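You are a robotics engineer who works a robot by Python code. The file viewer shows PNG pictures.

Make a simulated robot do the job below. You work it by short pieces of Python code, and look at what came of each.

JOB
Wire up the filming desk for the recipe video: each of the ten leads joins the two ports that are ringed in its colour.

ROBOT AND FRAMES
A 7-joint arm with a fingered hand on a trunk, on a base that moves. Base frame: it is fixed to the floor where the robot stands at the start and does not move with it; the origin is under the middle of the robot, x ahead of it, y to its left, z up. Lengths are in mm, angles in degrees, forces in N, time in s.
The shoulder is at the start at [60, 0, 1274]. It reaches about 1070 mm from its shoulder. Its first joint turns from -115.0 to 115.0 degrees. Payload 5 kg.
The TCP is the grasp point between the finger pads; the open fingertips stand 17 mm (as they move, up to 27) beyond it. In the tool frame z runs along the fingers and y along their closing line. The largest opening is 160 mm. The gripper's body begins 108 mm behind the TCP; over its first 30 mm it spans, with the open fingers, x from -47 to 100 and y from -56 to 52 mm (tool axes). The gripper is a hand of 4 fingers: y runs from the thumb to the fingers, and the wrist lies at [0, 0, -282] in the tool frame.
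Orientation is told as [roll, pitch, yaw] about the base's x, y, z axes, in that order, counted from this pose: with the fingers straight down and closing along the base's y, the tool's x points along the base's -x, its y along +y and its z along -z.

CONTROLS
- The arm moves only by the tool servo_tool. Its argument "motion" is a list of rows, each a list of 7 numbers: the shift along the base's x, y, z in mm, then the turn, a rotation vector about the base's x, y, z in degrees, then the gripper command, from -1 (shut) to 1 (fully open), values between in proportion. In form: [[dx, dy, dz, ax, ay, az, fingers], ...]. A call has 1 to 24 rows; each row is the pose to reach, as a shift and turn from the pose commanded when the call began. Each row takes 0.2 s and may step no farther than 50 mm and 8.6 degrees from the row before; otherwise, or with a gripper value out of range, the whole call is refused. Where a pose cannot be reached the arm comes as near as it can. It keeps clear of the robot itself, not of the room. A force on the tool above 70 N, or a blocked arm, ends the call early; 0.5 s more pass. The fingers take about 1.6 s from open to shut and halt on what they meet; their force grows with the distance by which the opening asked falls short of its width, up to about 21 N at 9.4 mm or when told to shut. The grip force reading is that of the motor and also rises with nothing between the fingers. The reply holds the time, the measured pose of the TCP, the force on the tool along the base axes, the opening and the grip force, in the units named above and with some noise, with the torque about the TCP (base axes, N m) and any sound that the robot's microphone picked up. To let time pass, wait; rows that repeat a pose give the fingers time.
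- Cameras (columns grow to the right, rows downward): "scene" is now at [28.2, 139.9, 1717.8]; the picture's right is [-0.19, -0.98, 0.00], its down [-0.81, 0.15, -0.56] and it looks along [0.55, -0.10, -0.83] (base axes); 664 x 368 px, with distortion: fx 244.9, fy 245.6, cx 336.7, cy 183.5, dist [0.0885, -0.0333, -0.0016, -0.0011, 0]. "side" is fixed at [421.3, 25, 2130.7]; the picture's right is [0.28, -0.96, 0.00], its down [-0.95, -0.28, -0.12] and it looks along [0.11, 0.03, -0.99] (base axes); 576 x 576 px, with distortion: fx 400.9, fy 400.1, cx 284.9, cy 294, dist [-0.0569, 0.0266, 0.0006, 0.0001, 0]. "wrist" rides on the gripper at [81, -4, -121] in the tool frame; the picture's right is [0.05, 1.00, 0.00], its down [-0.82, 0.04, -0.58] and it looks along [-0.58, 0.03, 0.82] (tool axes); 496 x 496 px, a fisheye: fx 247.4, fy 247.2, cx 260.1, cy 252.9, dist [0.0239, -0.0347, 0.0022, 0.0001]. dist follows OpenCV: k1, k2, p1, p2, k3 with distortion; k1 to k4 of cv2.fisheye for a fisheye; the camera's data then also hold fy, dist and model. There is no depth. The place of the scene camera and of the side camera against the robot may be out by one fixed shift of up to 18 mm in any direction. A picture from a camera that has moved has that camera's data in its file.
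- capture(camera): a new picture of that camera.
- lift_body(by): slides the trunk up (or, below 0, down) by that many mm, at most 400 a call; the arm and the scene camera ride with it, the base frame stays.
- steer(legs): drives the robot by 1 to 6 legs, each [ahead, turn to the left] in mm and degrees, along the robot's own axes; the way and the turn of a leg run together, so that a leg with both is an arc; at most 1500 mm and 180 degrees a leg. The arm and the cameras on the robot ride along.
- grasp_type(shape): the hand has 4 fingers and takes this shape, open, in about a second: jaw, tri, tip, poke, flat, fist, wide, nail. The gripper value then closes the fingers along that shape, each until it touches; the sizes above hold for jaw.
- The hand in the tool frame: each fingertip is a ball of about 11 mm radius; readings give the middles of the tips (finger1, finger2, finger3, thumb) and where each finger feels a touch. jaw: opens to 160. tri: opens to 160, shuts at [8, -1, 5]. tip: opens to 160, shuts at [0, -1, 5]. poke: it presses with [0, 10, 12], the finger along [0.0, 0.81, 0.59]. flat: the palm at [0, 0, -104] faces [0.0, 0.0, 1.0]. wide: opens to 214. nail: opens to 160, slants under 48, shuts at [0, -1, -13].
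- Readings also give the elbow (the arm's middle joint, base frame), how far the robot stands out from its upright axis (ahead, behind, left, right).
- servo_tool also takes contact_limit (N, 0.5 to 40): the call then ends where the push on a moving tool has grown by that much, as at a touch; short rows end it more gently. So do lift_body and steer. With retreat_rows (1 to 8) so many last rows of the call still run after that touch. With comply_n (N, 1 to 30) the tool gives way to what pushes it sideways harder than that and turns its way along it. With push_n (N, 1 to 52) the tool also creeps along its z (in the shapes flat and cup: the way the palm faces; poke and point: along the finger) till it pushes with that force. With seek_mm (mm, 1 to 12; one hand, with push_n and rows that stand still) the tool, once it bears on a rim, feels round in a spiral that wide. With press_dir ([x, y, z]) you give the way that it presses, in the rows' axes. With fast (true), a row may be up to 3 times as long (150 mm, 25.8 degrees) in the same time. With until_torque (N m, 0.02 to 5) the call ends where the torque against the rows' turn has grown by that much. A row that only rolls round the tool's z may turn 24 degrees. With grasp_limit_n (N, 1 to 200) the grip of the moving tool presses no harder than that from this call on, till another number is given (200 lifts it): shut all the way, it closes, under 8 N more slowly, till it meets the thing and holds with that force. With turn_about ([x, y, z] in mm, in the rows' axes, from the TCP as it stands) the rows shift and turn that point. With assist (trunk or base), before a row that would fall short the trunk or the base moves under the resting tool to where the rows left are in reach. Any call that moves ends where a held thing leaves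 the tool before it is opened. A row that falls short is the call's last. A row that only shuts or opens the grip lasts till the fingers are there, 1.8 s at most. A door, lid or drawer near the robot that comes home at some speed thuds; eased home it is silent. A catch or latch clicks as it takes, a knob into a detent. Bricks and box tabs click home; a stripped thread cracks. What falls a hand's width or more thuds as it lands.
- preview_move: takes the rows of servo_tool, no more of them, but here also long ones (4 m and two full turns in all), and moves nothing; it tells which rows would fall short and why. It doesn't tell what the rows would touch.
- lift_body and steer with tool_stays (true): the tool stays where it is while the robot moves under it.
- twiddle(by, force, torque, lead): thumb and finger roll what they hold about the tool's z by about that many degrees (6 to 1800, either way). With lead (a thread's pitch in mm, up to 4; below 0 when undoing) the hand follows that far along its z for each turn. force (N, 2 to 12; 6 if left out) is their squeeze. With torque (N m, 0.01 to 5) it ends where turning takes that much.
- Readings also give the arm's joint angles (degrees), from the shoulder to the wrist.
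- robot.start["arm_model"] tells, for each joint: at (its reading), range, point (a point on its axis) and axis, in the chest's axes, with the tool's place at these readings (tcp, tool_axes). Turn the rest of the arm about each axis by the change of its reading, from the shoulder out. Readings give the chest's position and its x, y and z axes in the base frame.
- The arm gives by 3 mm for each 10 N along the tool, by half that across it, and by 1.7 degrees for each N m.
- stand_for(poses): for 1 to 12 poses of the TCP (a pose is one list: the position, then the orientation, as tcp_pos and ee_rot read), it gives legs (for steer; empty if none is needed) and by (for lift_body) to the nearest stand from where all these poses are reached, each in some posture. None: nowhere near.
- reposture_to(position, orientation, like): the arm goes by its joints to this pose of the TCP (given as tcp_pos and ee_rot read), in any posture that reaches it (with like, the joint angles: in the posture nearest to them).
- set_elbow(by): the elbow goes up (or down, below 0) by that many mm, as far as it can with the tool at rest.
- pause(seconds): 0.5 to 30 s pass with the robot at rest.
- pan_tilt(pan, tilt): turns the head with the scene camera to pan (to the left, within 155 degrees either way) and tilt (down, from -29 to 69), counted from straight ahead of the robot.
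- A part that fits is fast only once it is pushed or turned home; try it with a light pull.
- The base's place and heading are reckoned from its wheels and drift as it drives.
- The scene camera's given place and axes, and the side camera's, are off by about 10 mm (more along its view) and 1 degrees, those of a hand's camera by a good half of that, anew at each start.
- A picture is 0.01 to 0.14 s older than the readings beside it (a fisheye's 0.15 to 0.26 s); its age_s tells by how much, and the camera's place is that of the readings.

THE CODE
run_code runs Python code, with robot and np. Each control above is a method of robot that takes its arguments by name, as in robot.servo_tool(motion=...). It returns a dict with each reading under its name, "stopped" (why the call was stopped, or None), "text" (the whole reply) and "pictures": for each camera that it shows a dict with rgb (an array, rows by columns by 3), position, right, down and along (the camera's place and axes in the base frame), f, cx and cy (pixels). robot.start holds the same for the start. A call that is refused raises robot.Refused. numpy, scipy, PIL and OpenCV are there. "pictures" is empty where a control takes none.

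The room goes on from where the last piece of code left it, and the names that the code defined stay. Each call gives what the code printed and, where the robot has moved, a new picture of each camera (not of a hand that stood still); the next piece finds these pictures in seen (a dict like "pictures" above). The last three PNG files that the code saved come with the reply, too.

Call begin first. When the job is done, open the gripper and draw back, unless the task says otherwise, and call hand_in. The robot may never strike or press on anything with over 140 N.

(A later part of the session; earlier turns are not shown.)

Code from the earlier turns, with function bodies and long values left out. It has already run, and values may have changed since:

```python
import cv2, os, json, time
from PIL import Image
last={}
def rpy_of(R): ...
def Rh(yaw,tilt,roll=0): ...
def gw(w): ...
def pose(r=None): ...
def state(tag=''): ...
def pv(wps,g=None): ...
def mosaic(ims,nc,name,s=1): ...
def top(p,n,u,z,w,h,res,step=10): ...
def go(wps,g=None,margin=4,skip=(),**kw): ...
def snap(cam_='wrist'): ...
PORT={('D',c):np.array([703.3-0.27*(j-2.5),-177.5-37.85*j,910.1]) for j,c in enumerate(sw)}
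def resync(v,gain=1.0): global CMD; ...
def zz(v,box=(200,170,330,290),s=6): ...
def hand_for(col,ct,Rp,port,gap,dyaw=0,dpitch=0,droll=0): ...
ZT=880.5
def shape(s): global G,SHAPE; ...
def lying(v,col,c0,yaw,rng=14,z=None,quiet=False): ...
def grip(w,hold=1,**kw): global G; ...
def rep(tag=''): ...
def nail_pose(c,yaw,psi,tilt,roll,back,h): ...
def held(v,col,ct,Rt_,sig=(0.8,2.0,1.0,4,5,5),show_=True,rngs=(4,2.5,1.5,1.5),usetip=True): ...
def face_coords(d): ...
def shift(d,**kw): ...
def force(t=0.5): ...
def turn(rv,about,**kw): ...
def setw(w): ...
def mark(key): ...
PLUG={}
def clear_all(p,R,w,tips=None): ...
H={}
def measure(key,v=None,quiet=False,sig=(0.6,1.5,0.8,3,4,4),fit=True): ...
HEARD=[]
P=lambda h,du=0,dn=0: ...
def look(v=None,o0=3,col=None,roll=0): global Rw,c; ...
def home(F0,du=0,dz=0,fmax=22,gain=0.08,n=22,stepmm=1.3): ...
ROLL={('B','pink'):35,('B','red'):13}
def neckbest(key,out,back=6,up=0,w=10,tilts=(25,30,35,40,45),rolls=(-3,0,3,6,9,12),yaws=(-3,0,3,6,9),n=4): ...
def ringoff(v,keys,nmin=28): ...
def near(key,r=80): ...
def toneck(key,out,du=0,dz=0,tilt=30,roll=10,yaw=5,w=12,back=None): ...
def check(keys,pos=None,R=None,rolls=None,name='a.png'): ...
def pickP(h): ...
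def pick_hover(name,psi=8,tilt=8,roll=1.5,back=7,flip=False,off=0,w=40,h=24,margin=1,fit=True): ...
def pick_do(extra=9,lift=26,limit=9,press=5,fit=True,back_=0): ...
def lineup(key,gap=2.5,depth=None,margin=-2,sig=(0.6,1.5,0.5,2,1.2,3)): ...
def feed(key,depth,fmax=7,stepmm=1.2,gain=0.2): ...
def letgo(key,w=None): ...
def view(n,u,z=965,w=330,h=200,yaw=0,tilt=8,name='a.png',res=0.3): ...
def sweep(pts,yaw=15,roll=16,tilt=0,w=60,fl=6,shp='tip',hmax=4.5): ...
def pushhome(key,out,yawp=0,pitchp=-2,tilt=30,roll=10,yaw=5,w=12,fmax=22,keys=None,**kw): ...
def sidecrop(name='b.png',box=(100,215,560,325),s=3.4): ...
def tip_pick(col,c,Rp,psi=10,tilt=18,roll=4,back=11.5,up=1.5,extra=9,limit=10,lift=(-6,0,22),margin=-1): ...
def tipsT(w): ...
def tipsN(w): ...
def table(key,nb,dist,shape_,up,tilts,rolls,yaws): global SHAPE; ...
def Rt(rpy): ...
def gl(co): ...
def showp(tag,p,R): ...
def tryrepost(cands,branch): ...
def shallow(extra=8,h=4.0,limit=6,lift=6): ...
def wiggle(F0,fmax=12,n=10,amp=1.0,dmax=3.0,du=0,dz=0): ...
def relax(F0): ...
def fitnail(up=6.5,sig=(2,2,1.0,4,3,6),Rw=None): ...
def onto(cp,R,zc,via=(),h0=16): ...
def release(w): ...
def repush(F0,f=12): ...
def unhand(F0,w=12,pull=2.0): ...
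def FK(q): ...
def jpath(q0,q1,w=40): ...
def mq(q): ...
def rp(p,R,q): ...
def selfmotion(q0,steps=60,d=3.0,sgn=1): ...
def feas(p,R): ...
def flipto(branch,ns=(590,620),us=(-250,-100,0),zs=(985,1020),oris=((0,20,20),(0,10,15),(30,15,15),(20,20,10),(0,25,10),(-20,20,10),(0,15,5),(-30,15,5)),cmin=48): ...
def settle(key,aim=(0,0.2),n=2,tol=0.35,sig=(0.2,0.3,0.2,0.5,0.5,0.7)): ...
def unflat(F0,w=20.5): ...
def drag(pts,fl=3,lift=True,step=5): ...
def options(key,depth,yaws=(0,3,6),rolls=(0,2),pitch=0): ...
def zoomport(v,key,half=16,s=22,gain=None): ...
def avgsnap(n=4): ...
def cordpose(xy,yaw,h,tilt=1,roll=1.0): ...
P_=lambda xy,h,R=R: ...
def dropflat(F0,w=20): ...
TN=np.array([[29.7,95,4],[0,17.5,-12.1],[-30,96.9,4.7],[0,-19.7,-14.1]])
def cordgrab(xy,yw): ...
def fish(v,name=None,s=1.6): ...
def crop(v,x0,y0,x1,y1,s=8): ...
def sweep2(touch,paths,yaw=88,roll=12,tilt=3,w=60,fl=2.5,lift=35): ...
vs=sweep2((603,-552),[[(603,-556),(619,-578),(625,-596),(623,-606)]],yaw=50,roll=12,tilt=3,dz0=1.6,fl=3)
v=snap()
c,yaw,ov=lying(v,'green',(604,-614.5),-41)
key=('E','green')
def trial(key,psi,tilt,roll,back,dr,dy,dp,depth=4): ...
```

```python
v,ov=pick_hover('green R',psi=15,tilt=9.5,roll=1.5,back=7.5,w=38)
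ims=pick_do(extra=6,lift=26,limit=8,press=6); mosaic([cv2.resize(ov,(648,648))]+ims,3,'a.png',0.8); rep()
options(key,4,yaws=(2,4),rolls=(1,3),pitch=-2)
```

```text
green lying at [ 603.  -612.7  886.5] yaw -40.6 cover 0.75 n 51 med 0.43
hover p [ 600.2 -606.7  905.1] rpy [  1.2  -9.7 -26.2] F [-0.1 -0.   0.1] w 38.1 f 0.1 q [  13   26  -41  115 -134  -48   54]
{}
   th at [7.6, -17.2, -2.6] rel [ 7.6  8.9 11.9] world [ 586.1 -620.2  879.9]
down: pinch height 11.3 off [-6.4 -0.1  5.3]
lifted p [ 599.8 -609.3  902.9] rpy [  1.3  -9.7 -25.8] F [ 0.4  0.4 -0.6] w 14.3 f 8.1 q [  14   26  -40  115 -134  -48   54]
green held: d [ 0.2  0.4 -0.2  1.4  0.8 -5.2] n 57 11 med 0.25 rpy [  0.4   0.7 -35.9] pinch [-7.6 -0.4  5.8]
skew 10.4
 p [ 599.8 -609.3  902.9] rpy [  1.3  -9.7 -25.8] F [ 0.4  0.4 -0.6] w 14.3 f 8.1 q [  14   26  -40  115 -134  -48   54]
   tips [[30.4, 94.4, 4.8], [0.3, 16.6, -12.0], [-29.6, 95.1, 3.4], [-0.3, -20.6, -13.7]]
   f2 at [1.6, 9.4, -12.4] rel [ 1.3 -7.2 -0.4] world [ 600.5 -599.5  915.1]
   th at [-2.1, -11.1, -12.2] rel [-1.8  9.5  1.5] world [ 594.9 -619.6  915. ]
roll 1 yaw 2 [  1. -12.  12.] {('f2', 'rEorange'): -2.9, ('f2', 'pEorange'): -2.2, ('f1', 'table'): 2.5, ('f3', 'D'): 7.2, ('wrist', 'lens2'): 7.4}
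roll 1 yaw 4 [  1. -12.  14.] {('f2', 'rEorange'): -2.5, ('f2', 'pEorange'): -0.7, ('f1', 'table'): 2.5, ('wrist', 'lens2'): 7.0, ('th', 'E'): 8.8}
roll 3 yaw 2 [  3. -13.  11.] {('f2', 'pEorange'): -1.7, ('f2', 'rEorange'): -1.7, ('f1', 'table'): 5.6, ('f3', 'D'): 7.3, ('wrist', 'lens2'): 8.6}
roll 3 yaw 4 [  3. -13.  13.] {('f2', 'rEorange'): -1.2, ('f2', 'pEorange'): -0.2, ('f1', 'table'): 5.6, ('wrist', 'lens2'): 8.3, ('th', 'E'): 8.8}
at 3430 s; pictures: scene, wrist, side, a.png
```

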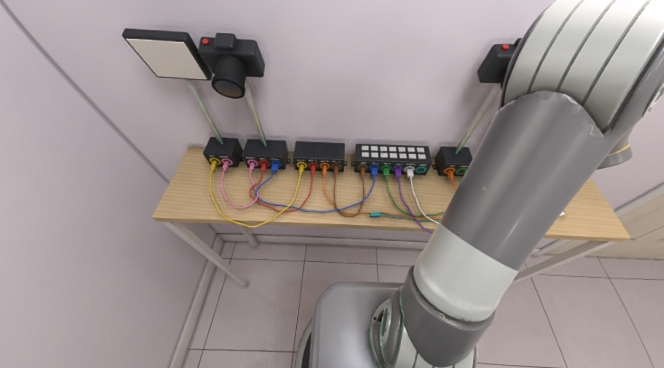

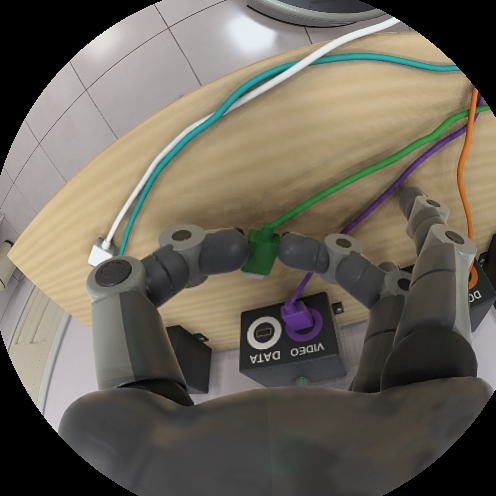

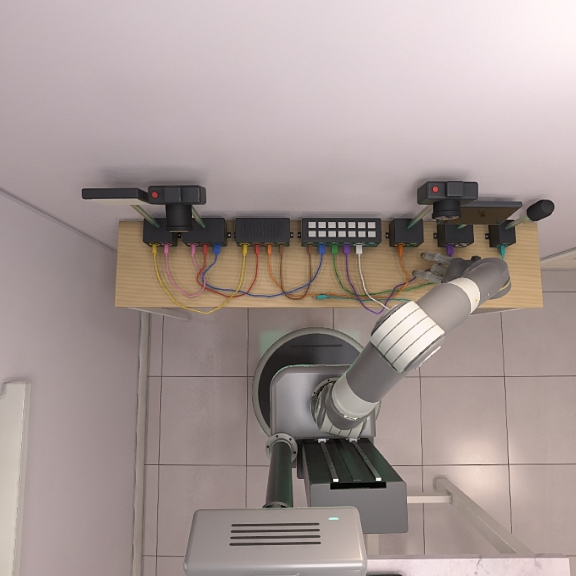

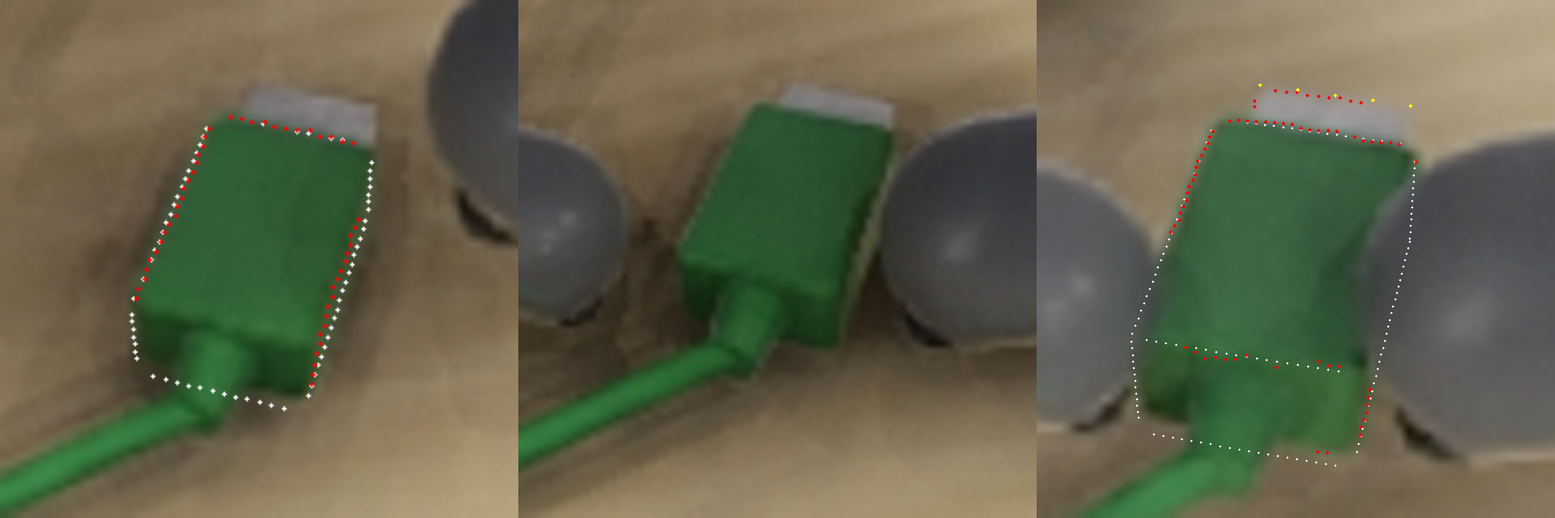

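```python
ang=dict(dyaw=4,dpitch=-1.5,droll=2.5); H['ang']=ang; H['X']=PORT[key].copy()
p,R=hand_for('green',H['ct'],H['Rp'],PORT[key],14,**ang); print(p,rpy_of(R))
wps=[((604,-603,940),Rh(-20,10,5)),((625,-570,945),Rh(0,11,8)),((642,-525,945),Rh(10,12,7)),(p+[-4,0,34],R)]
print(pv(wps)); r=go(wps,step=7,astep=3,margin=2,contact_limit=2.5); state()
v=snap(); H['ct'],H['Rp'],im0=held(v,'green',H['ct'],H['Rp'],sig=(0.8,1.5,1,3,3,4))
p,R=hand_for('green',H['ct'],H['Rp'],PORT[key],12,**ang)
r=go([(p+[0,0,15],R),(p+[0,0,4],R)],step=3,margin=0.5,contact_limit=1.8); rep()
v,X,e,im=measure(key,sig=(0.6,1,0.5,2,1.5,3)); resync(v,.7); mosaic([im0,im],2,'a.png')
```

```text
[ 659.52 -495.99  902.17] [  3.02 -12.17  13.49]
(7, 'every row is in reach')
 p [ 656.7 -494.2  936.7] rpy [  2.8 -12.3  13.5] F [ 0.1  1.1 -0.8] w 14.3 f 8.0 q [  11   19  -31  116 -136  -54   31]
green held: d [ 0.5 -0.2  0.3  1.1  1.2  1.9] n 57 14 med 0.32 rpy [ 3.4 -0.6  5.6] pinch [-8.1 -0.2  5.5]
 p [ 664.  -497.5  905.2] rpy [  1.8 -13.   11.9] F [-0.2 -0.1  0. ] w 14.3 f 8.2 q [  11   22  -30  118 -134  -48   27]
   tips [[30.4, 94.4, 4.8], [0.3, 16.6, -12.0], [-29.6, 95.1, 3.4], [-0.3, -20.6, -13.7]]
   f2 at [1.3, 9.1, -12.1] rel [ 1.  -7.5 -0.1] world [ 658.2 -489.8  917. ]
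   th at [-1.7, -10.7, -11.4] rel [-1.4  9.9  2.3] world [ 665.4 -508.5  916.4]
green held: d [ 0.3  0.4  0.1  0.4  0.7 -0.5] n 62 1 med 0.34 rpy [ 2.8 -0.8  3.3] pinch [-8.4 -0.6  5.4]
ring [ 702.  -496.3  910.5] Xr [ 703.3 -496.   909.6] n 39
tip-port [-11.   -0.1   2.4]
at 3440 s; pictures: scene, wrist, side, a.png
```

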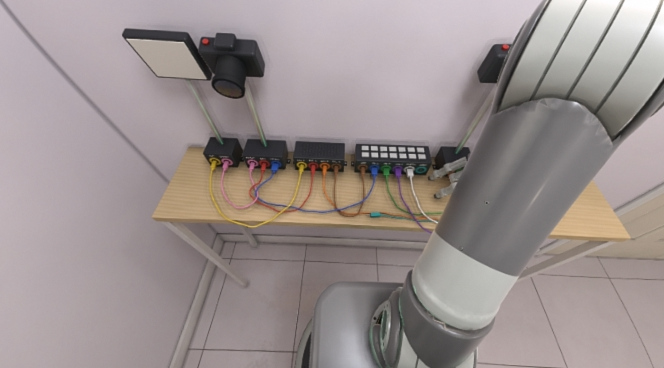

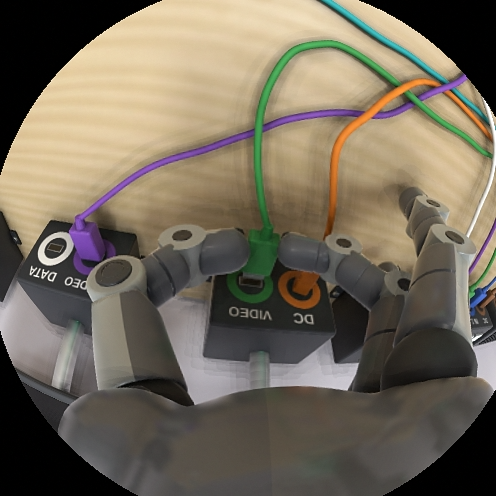

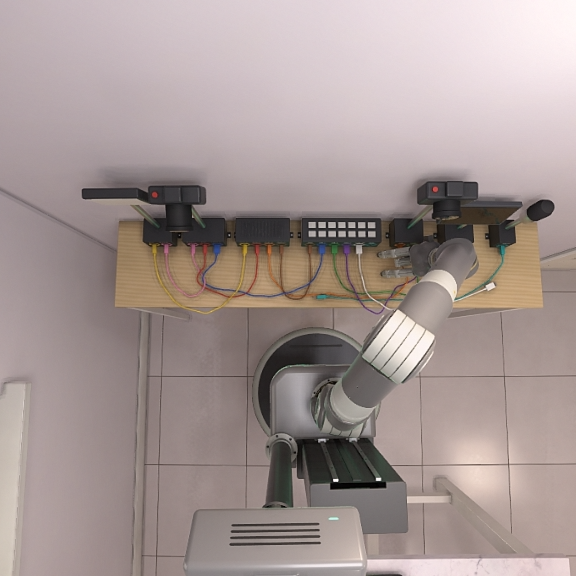

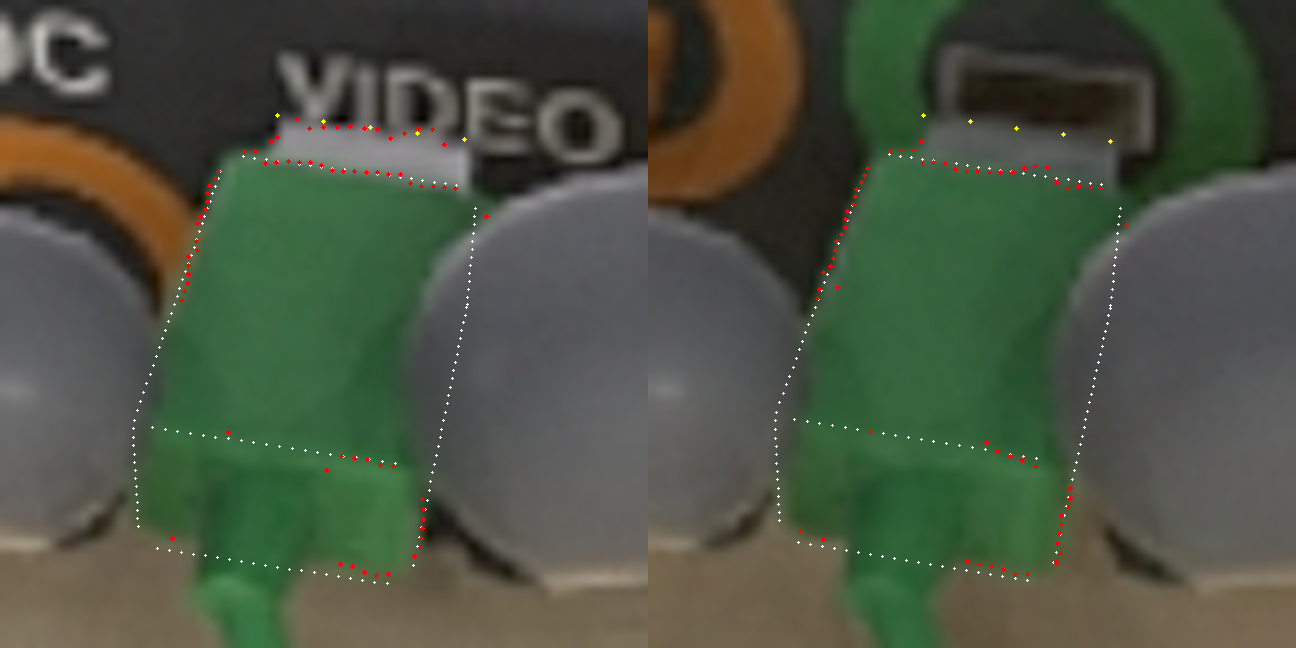

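```python
p,R=hand_for('green',H['ct'],H['Rp'],X,6,**ang); F0=force()
r=go([(p+[0,0,1.5],R),(p,R)],step=1.5,margin=None,contact_limit=1.5,check=False); rep()
ims=lineup(key,gap=3,depth=4,margin=-3,sig=(0.3,0.4,0.3,0.7,0.5,0.7)); rep()
im=settle(key,aim=(0,0.3)); zp=zoomport(avgsnap(),key)
mosaic([np.clip(im*1.3,0,255).astype(np.uint8)],1,'a.png'); 
if zp is not None: mosaic([zp],1,'b.png')
```

```text
 p [ 668.2 -496.4  902.9] rpy [  1.5 -14.   11.9] F [ 1.  -0.1 -0.2] w 14.2 f 7.6 q [  12   22  -29  118 -132  -47   25]
   tips [[30.4, 94.4, 4.8], [0.3, 16.6, -12.0], [-29.6, 95.1, 3.4], [-0.3, -20.6, -13.7]]
   f2 at [1.2, 8.7, -11.7] rel [ 0.9 -7.9  0.3] world [ 662.5 -489.   914.2]
   th at [-1.9, -11.0, -12.0] rel [-1.6  9.6  1.7] world [ 669.5 -507.6  914.7]
green held: d [ 0.1 -0.1  0.   0.   0.1 -0.1] n 64 0 med 0.27 rpy [ 2.8 -1.6  3.3] pinch [-8.5 -0.5  5.4]
ring [ 702.  -496.2  909.8] Xr [ 703.1 -496.   909. ] n 38
tip-port [-6.   0.4  0.9]
at depth 4 [  1. -14.  12.] {('f2', 'rEorange'): -2.8, ('f2', 'pEorange'): -0.6, ('f1', 'table'): 1.2, ('f3', 'D'): 8.8, ('th', 'E'): 10.1}
green held: d [ 0.  -0.  -0.   0.  -0.1 -0. ] n 54 0 med 0.33 rpy [ 2.3 -1.5  3.7] pinch [-8.5 -0.5  5.4]
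ring [ 702.  -495.7  909.5] Xr [ 702.9 -495.5  908.8] n 35
tip-port [-4.5  0.3  0. ]
 p [ 668.9 -496.8  901.2] rpy [  1.1 -13.9  12.5] F [-0.7  0.   0.3] w 14.4 f 7.9 q [  12   22  -29  118 -132  -46   25]
   tips [[30.4, 94.4, 4.8], [0.3, 16.6, -12.0], [-29.6, 95.1, 3.4], [-0.3, -20.6, -13.7]]
   f2 at [1.1, 9.4, -11.3] rel [ 0.8 -7.2  0.7] world [ 663.1 -488.6  912.1]
   th at [-1.7, -11.1, -11.5] rel [-1.4  9.5  2.2] world [ 670.3 -508.1  912.6]
tip-port [-4.3  0.3  0. ] [ 702.1 -495.6  909.4]
tip-port [-3.6 -0.6  0.5] [ 702.3 -494.9  910. ]
tip-port [-3.8 -0.2  0.2] [ 702.  -495.5  910.2]
at 3450 s; pictures: scene, wrist, side, a.png, b.png
```

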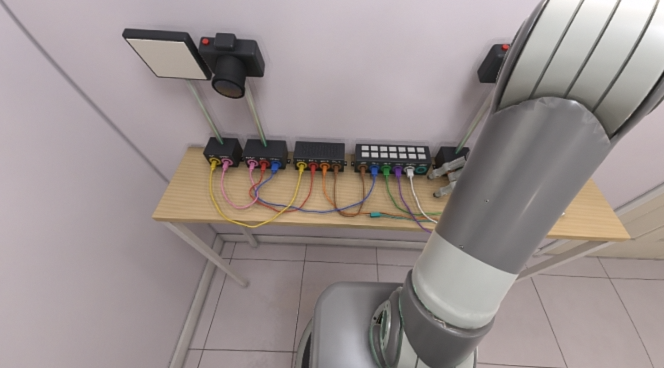

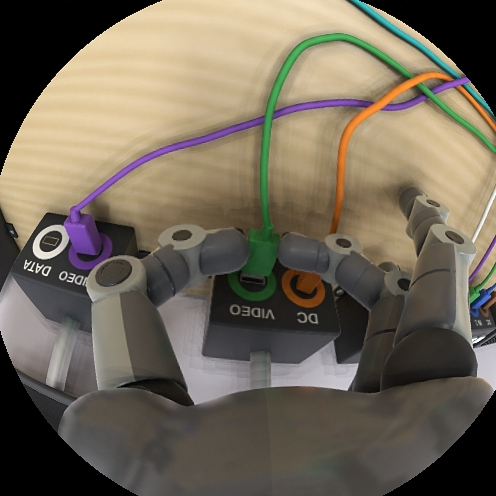

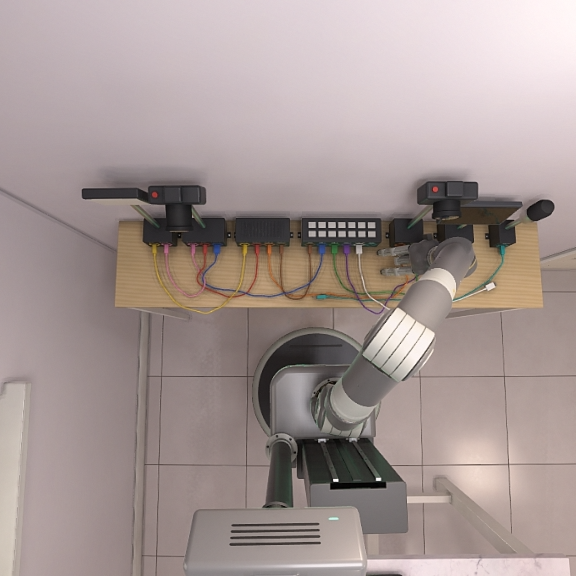

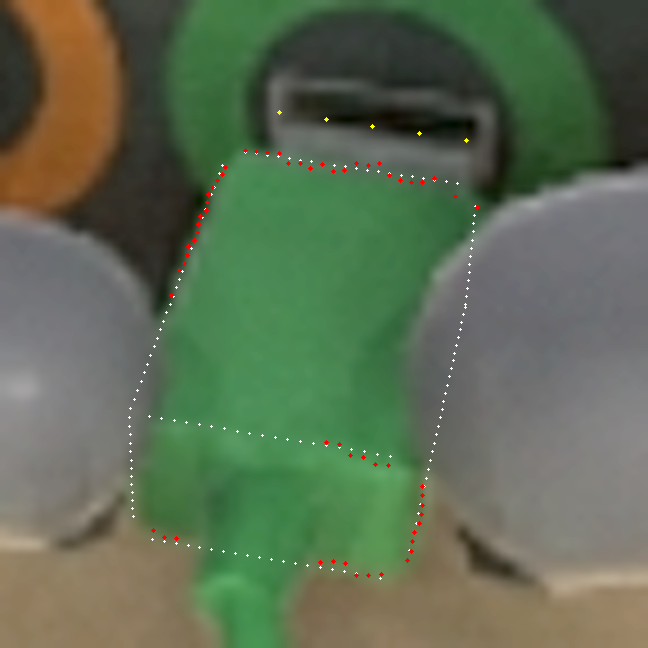

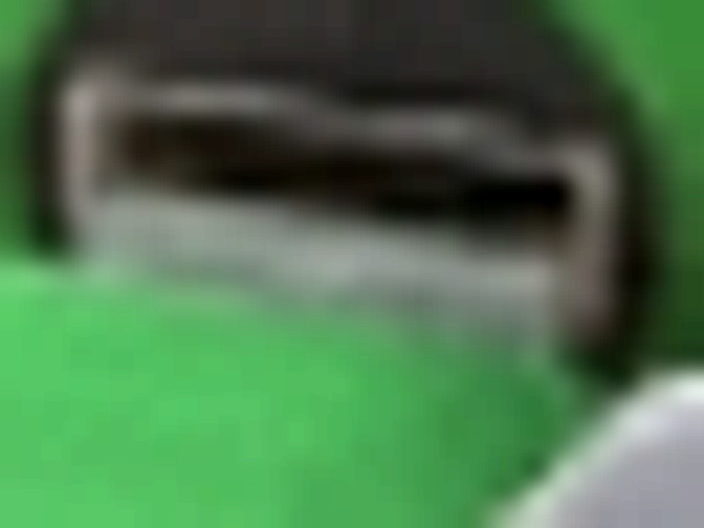

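```python
grip(0,hold=1,grasp_limit_n=10)
im=feed(key,4.5,fmax=5.5,stepmm=1.1); F0=H['F0']; rep(); zp=zoomport(avgsnap(),key)
mosaic([np.clip(im*1.3,0,255).astype(np.uint8)],1,'a.png'); mosaic([zp],1,'b.png')
```

```text
-2.8:(-0.3,-0.5,0.1) -1.8:(-0.6,-0.6,-0.1) -1.2:(-1.7,-0.2,-0.6) -0.2:(-1.9,-0.5,0.4) 0.1:(-3.7,-0.8,0.1) 0.8:(-4.5,-0.8,1.1) 1.4:(-5.5,-0.8,1.5)
green held: d [-0.3 -0.  -0.2  0.2  0.3  1.8] n 70 0 med 0.27 rpy [ 2.5 -1.5  5.3] pinch [-8.3 -0.4  5.6]
ring [ 702.  -495.8  910.3] Xr [ 704.4 -495.2  908.5] n 34
tip-port [ 1.8  1.1 -0.4]
 p [ 675.9 -495.7  901.9] rpy [  1.  -14.   12.6] F [-5.5 -0.   2.5] w 14.7 f 9.7 q [  12   22  -28  117 -133  -47   26]
   tips [[30.4, 94.4, 4.8], [0.3, 16.6, -12.0], [-29.6, 95.1, 3.4], [-0.3, -20.6, -13.7]]
   f2 at [1.2, 12.6, -11.2] rel [ 0.9 -4.   0.8] world [ 669.3 -484.4  912.7]
   th at [-2.7, -11.8, -11.1] rel [-2.4  8.8  2.6] world [ 678.5 -507.4  913.1]
at 3461 s; pictures: scene, wrist, side, a.png, b.png
```

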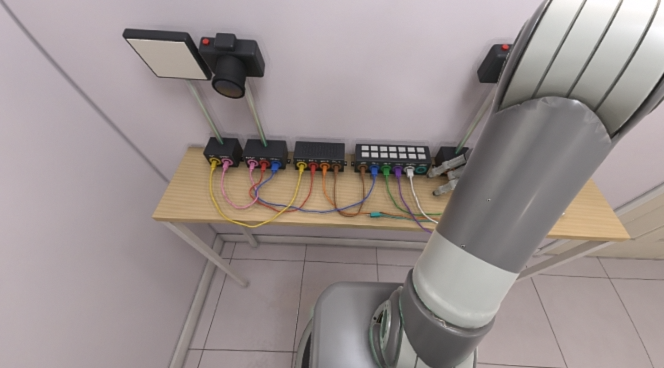

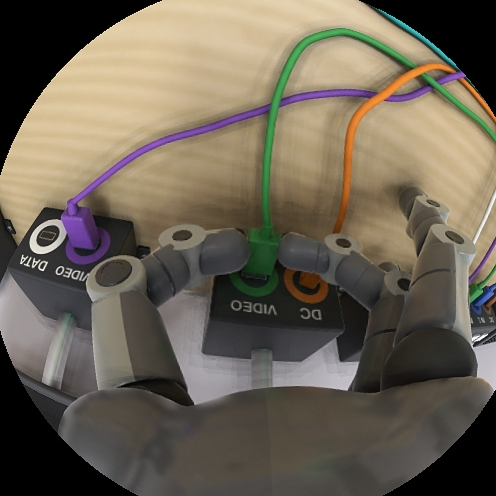

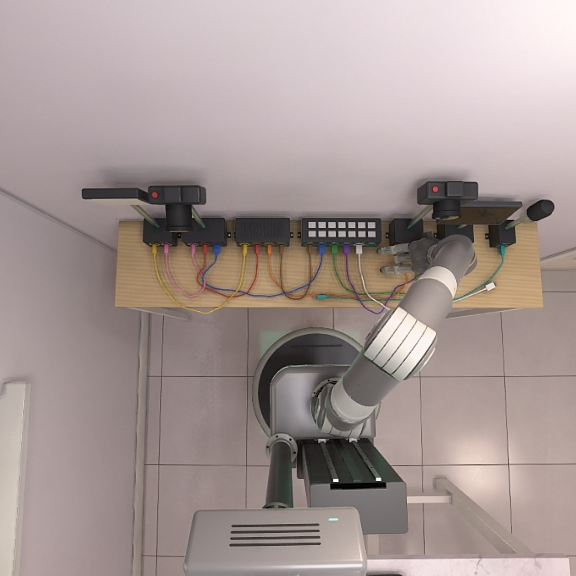

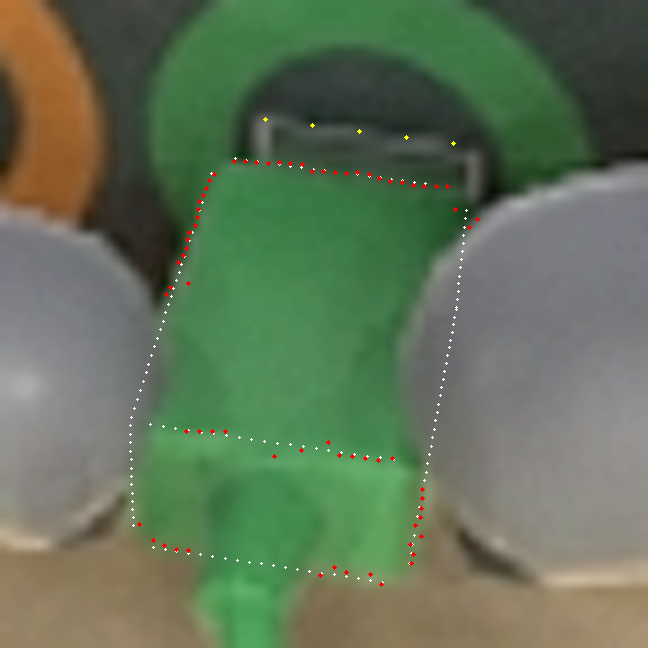

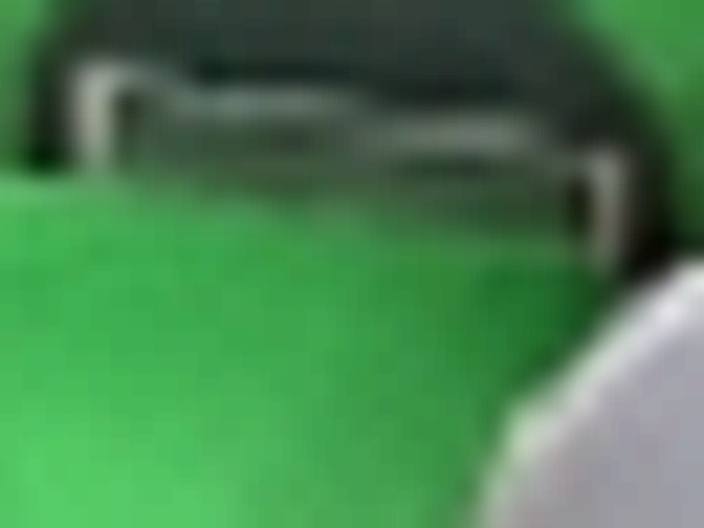

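```python
turn([1.5,0,0],H['ct'],astep=0.75); print((force()-F0).round(1))
grip(0,hold=1,grasp_limit_n=12)
adv=wiggle(F0,fmax=8.5,n=6,amp=0.5,dmax=2.2,du=0.3)
v,X,e,im=measure(key,sig=(1.5,1.5,1,3,3,4)); rep(); zp=zoomport(avgsnap(),key)
mosaic([np.clip(im*1.3,0,255).astype(np.uint8)],1,'a.png'); mosaic([zp],1,'b.png')
```

```text
[-5.7 -1.2  1.7]
1.0:(-7.1,-1.7,0.7) 2.0:(-8.0,-2.9,1.9) 2.2:(-9.9,-3.8,2.1)
green held: d [-0.6  0.  -0.2 -2.   0.5  3.4] n 63 0 med 0.34 rpy [ 2.2 -1.3  8.4] pinch [-7.6 -1.2  6. ]
ring [ 702.  -496.1  910. ] Xr [ 703.5 -495.7  908.9] n 29
tip-port [ 3.1  1.3 -0.1]
 p [ 678.4 -497.   902.8] rpy [  2.8 -14.5  11.8] F [-9.5 -2.9  3.1] w 13.5 f 12.2 q [  14   23  -27  115 -131  -49   26]
   tips [[30.4, 94.4, 4.8], [0.3, 15.7, -11.3], [-29.6, 95.1, 3.4], [-0.4, -21.2, -14.8]]
   f2 at [-0.3, 14.0, -10.3] rel [-0.6 -1.7  1. ] world [ 673.2 -484.3  913.5]
   th at [-2.1, -10.9, -12.7] rel [-1.7 10.3  2.1] world [ 679.8 -508.5  915.1]
at 3470 s; pictures: scene, wrist, side, a.png, b.png
```

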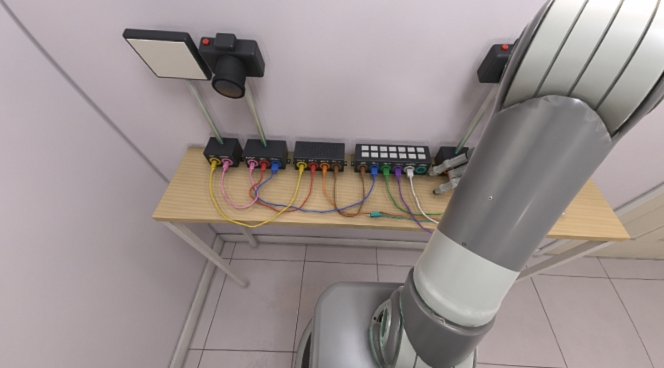

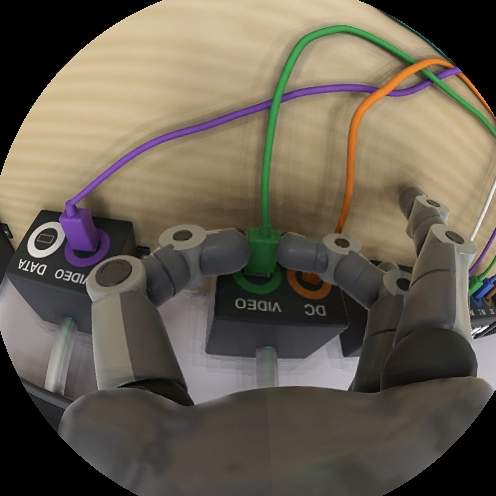

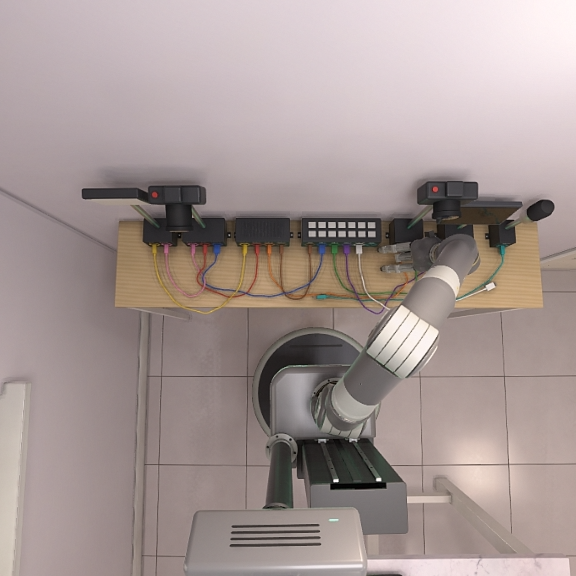

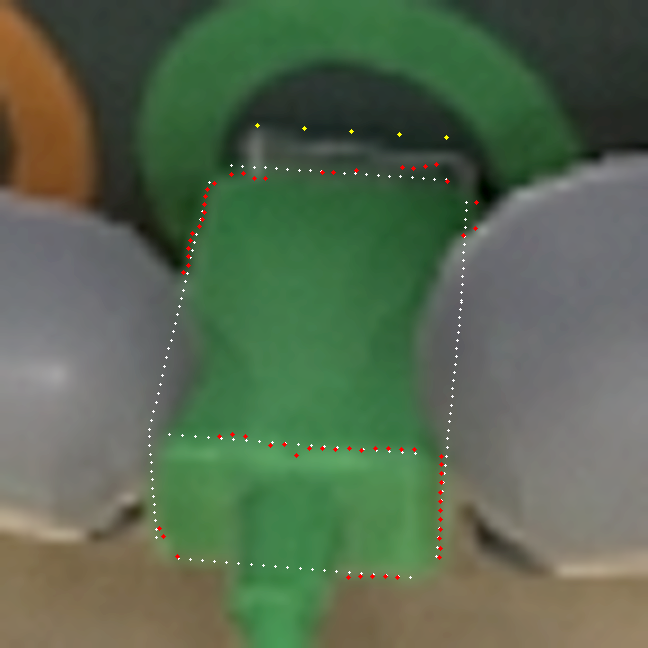

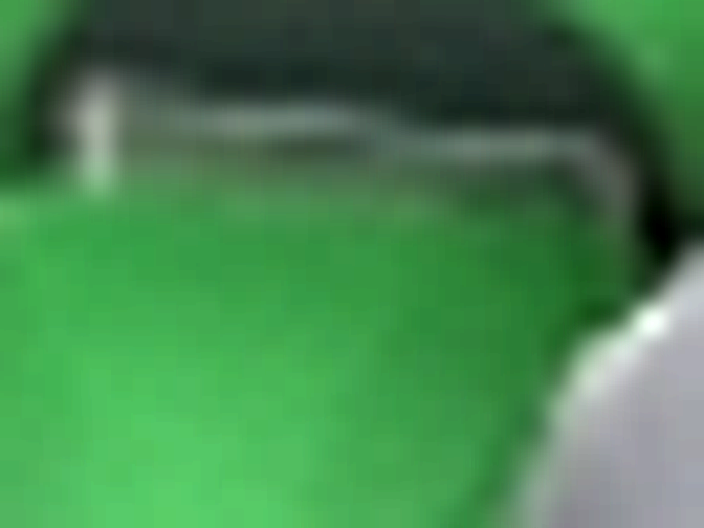

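```python
for d in ([0,0.3,0.9],[0.5,0.9,0.5],[0.5,0.8,0.4]):
    shift(d); F=force()-F0; print(F.round(1),face_coords(pose()[0]-PORT[key]).round(1))
    if np.hypot(F[1],F[2])>5.5 or F[0]<-11.5: break
v,X,e,im=measure(key,sig=(1.5,1.5,1,3,3,4)); rep(); zp=zoomport(avgsnap(),key)
mosaic([np.clip(im*1.3,0,255).astype(np.uint8)],1,'a.png'); mosaic([zp],1,'b.png')
```

```text
[-8.9 -3.2  2.4] [-23.6  -1.4  -6.8]
[-9.1 -4.7  1.2] [-22.8  -0.7  -7.5]
[-7.6 -5.8  0.8] [-22.8  -0.2  -7. ]
green held: d [-0.2 -0.4  0.2  0.1  0.6 -0.9] n 71 0 med 0.24 rpy [ 2.4 -0.7  7.2] pinch [-7.7 -0.7  5.5]
ring [ 702.  -496.1  909.6] Xr [ 702.5 -495.9  909.1] n 28
tip-port [4.1 1.2 0.4]
 p [ 679.2 -495.8  902.7] rpy [  2.7 -14.4  11.5] F [-8.3 -6.3  0.9] w 13.7 f 11.8 q [  14   23  -27  116 -132  -49   27]
   tips [[30.4, 94.4, 4.8], [0.3, 15.7, -11.3], [-29.6, 95.1, 3.4], [0.3, -21.0, -14.2]]
   f2 at [1.3, 9.6, -11.1] rel [ 1.  -6.1  0.2] world [ 673.3 -487.7  913.6]
   th at [-2.9, -10.5, -10.3] rel [-3.2 10.5  3.9] world [ 681.7 -506.5  912.9]
at 3475 s; pictures: scene, wrist, side, a.png, b.png
```

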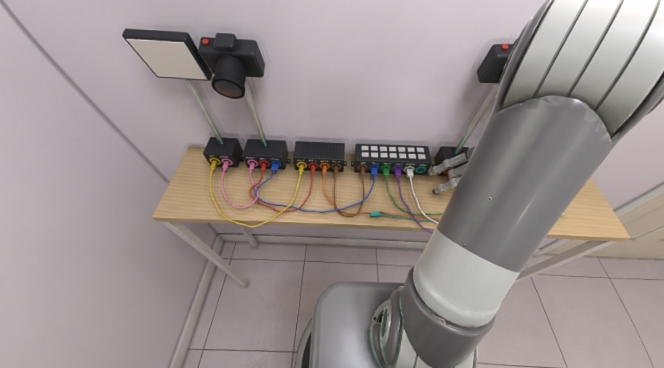

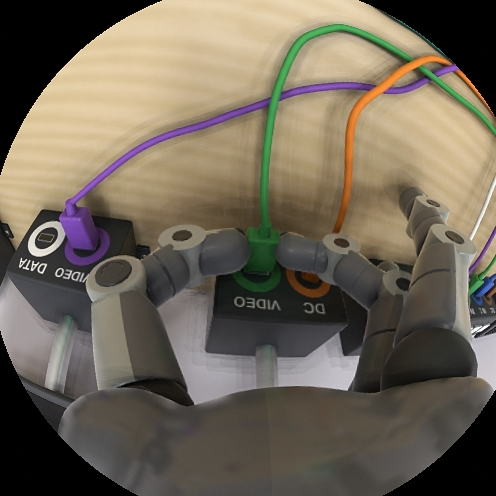

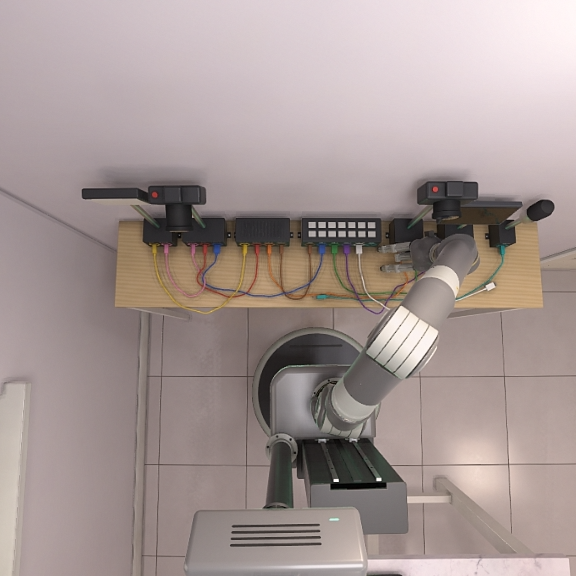

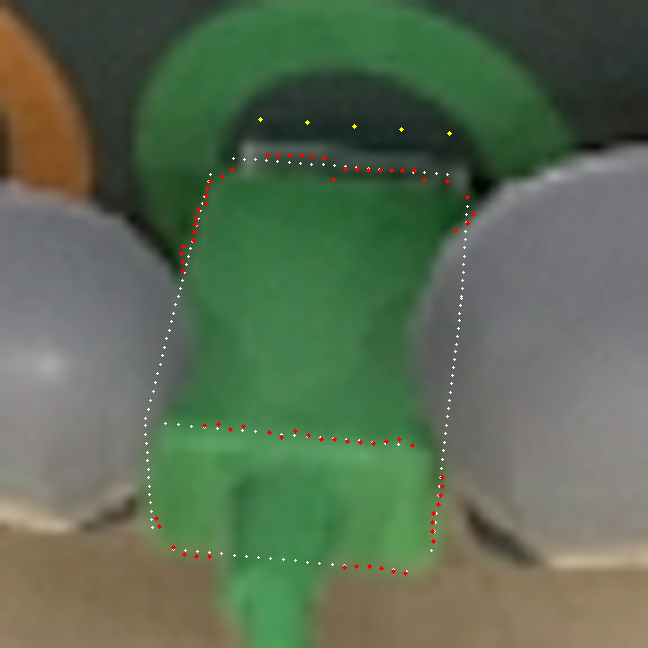

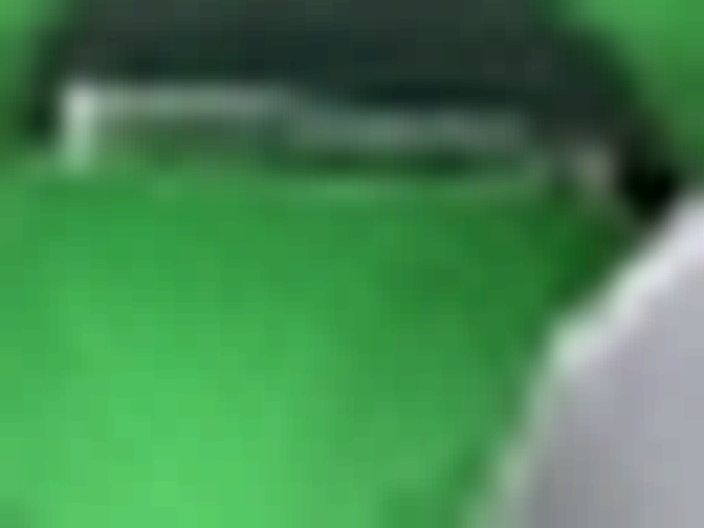

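```python
shift([-0.8,-1.2,0]); print((force()-F0).round(1)); relax(F0)
grip(0,hold=1,grasp_limit_n=3); print((force()-F0).round(1)); grip(18.5,hold=1); rep('open'); 
shift([-1.5,-0.8,3],step=1.5); print((force()-F0).round(1)); shift([-3,0,7],step=2); shift([-10,0,22],step=8); v=snap(); resync(v,.8)
go([((645,-496,968),Rh(5,14,6))],margin=1); shape('tip')
ROLL[key]=0; v=check([('E','orange'),key]); state()
```

```text
[-7.7 -3.9  1.6]
relaxed [-1.  -1.9 -0.1]
[-1.1 -1.4 -0.2]
open p [ 678.6 -497.2  904.7] rpy [  2.7 -14.3  11.8] F [-0.9 -0.9  0.6] w 17.8 f 0.0 q [  14   23  -27  116 -132  -49   26]
   tips [[29.2, 106.5, -1.4], [0.2, 17.9, -11.8], [-29.7, 106.5, -0.8], [0.2, -23.7, -13.7]]
   f2 at [-4.7, 31.6, -6.4] rel [-4.9 13.7  5.4] world [ 674.8 -466.1  913.5]
[ 0.1 -0.1 -0.4]
('E', 'orange') ring [ 702.2 -459.1  910.3] [ 701.2 -459.3  911.1] 58  orange stands off 0.7 roll,pitch,yaw [19.6 -3.6 -0.6] dy,dz [0.2 0.1] n 108
('E', 'green') ring [ 702.  -497.   910.2] [ 700.5 -496.9  911.4] 48  green stands off 5.4 roll,pitch,yaw [ 5.3 -1.9  7.4] dy,dz [ 0. -0.] n 120
 p [ 651.2 -479.2  957.8] rpy [  2.9 -21.    0.2] F [ 0.1 -0.3  0.4] w 119.4 f 0.1 q [  10   10  -31  125 -133  -43   34]
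at 3491 s; pictures: scene, wrist, side, a.png
```

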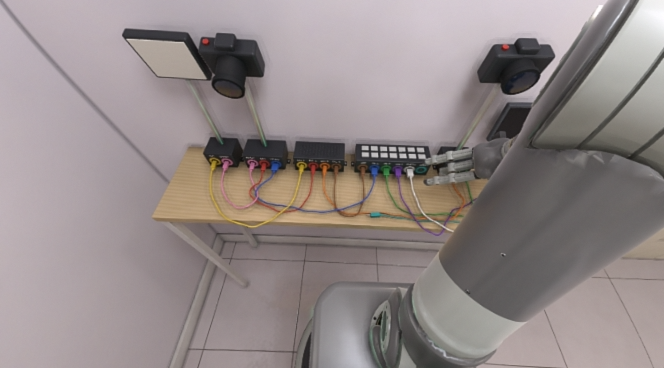

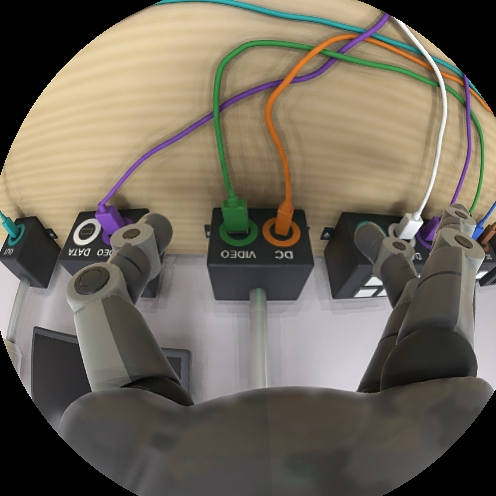

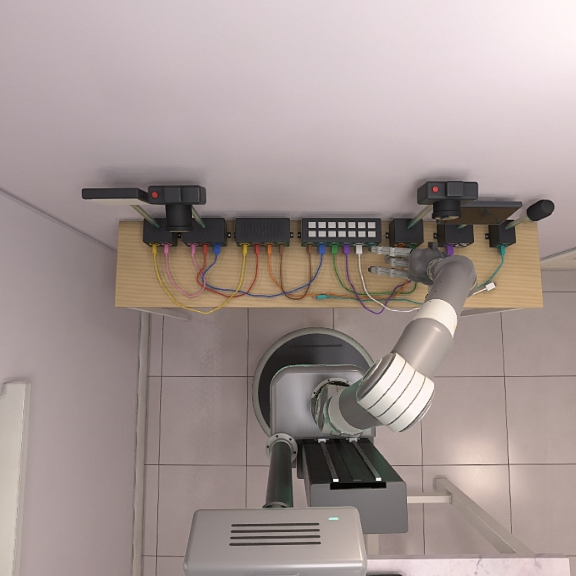

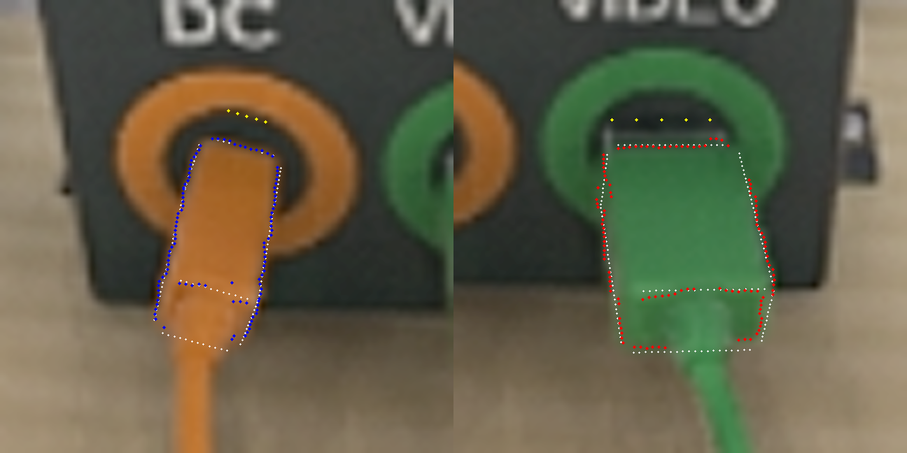

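```python
res=neckbest(key,5.4,w=12,tilts=(22,26,30,35),rolls=(3,6,9,12),yaws=(0,3,6,9),n=6)
```

```text
(8.7, 35, 12, 9, [(8.7, ('f2', 'rEorange'), 's'), (10.4, ('f2', 'rEorange'), 'h'), (11.4, ('f2', 'pEorange'), 'h')])
(8.4, 30, 12, 9, [(8.4, ('f2', 'rEorange'), 's'), (10.0, ('f2', 'rEorange'), 'h'), (11.0, ('f2', 'pEorange'), 'h')])
(8.1, 26, 12, 9, [(8.1, ('f2', 'rEorange'), 's'), (9.8, ('f2', 'rEorange'), 'h'), (10.6, ('f2', 'pEorange'), 'h')])
(7.9, 35, 9, 9, [(7.9, ('f2', 'rEorange'), 's'), (9.2, ('f2', 'rEorange'), 'h'), (10.8, ('f2', 'pEorange'), 'h')])
(7.8, 22, 12, 9, [(7.8, ('f2', 'rEorange'), 's'), (9.5, ('f2', 'rEorange'), 'h'), (10.3, ('f2', 'pEorange'), 'h')])
(7.8, 35, 12, 6, [(7.8, ('f2', 'rEorange'), 's'), (9.5, ('f2', 'rEorange'), 'h'), (10.6, ('f2', 'pEorange'), 'h')])
at 3491 s; pictures: none, as the robot has not moved
```

```python
def pushhome2(key,out,yawp=0,pitchp=-2,tilt=26,roll=8,yaw=5,w=12,fmax=24,keys=None,k=0.85,done=True,**kw):
    "as pushhome, but it straightens the plug and does not give way to the side"
    L=28+out+7; du=-L*np.sin(np.radians(yawp)); dz=L*np.sin(np.radians(pitchp))
    v0=toneck(key,out,du=du,dz=dz,tilt=tilt,roll=roll,yaw=yaw,w=w,**kw)
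    F=force()
    if np.linalg.norm(F)>3.5: print('pressing on something',F.round(1)); mosaic([zz(v0,(200,195,330,300),5)],1,'b.png'); return False
    shift([1.0,0,0]); F0=force(); H['F0']=F0; grip(0,hold=2,grasp_limit_n=200); print('neck w',last['grip_width'],'F',(force()-F0).round(1))
    p0=pose()[0]; log=[]; h0=len(HEARD); k0=None
    for i in range(18):
        lat=np.array([-du*k,-dz*0.5])/5*(i<5); F=force()-F0 if i==0 else F
        if abs(F[1])>5: lat=lat*[0,1]+[np.sign(F[1])*0.4,0]
        r=shift([1.3,*lat]); F=force()-F0
        t=''.join(n_ for n_,x in zip('123T',last.get('touch') or [None]*4) if x is not None)
        log.append(f'{face_coords(pose()[0]-p0)[0]:.1f}:({F[0]:.1f},{F[1]:.1f},{F[2]:.1f}){"" if t=="2T" else t}{"*" if len(HEARD)>h0 and k0 is None else ""}')
        if len(HEARD)>h0 and k0 is None: k0=i
        if r['stopped'] or F[0]<-fmax or (k0 is not None and i>k0+1 and F[0]<-14) or np.hypot(F[1],F[2])>8 or last['finger_force']<1: break
    print(' '.join(log)); ok=k0 is not None; v2=snap(); mosaic([zz(x,(200,195,330,300),4) for x in (v0,v2)],2,'b.png')
    if ok and done: unhand(F0); mark(key); check(keys or [key])
    return ok
setw(40); ok=pushhome2(key,5.4,yawp=6.5,pitchp=-1.5,tilt=26,roll=8,yaw=5,w=12,fmax=25,keys=[('E','orange'),key]); print(ok)
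```

```text
rings 2 [-0.2  0.1  0.9]
at neck p [ 656.3 -499.1  915.6] rpy [  7.9 -26.    4.4] F [-0.1  0.   0.1] w 10.8 f 0.0 q [  21   19  -27  123 -112  -50    8]
neck w 4.6 F [-0.5  0.2 -0.4]
   >> heard: snap
heard: snap
-0.0:(-2.5,-0.5,-0.3) -0.3:(-4.3,-1.3,-0.0) -0.0:(-6.9,-1.9,-0.2) 0.3:(-8.1,-2.6,0.0) 0.8:(-10.3,-2.9,-0.8) 3.1:(-8.1,-2.9,-0.4) 3.6:(-9.4,-2.3,-0.3)* 3.8:(-11.1,-1.3,0.4) 4.0:(-13.6,-1.2,0.9) 5.1:(-17.0,-1.1,0.2)
pull 0.0:-3.3 -0.1:-1.8 -0.3:-0.2 0.4:2.7
repush [-14.6   0.7   0.3]
relaxed [-0.7 -0.2 -0.4]
('E', 'orange') ring [ 702.2 -457.5  910.2] [ 701.5 -457.6  910.8] 58  orange stands off 0.7 roll,pitch,yaw [18.4 -3.5 -0.8] dy,dz [0.1 0. ] n 109
('E', 'green') ring [ 702.  -495.4  910.2] [ 700.7 -495.4  911.2] 44  green stands off 0.2 roll,pitch,yaw [ 8.8 -0.5  3.4] dy,dz [0.1 0.1] n 128
True
at 3535 s; pictures: scene, wrist, side, b.png, a.png
```

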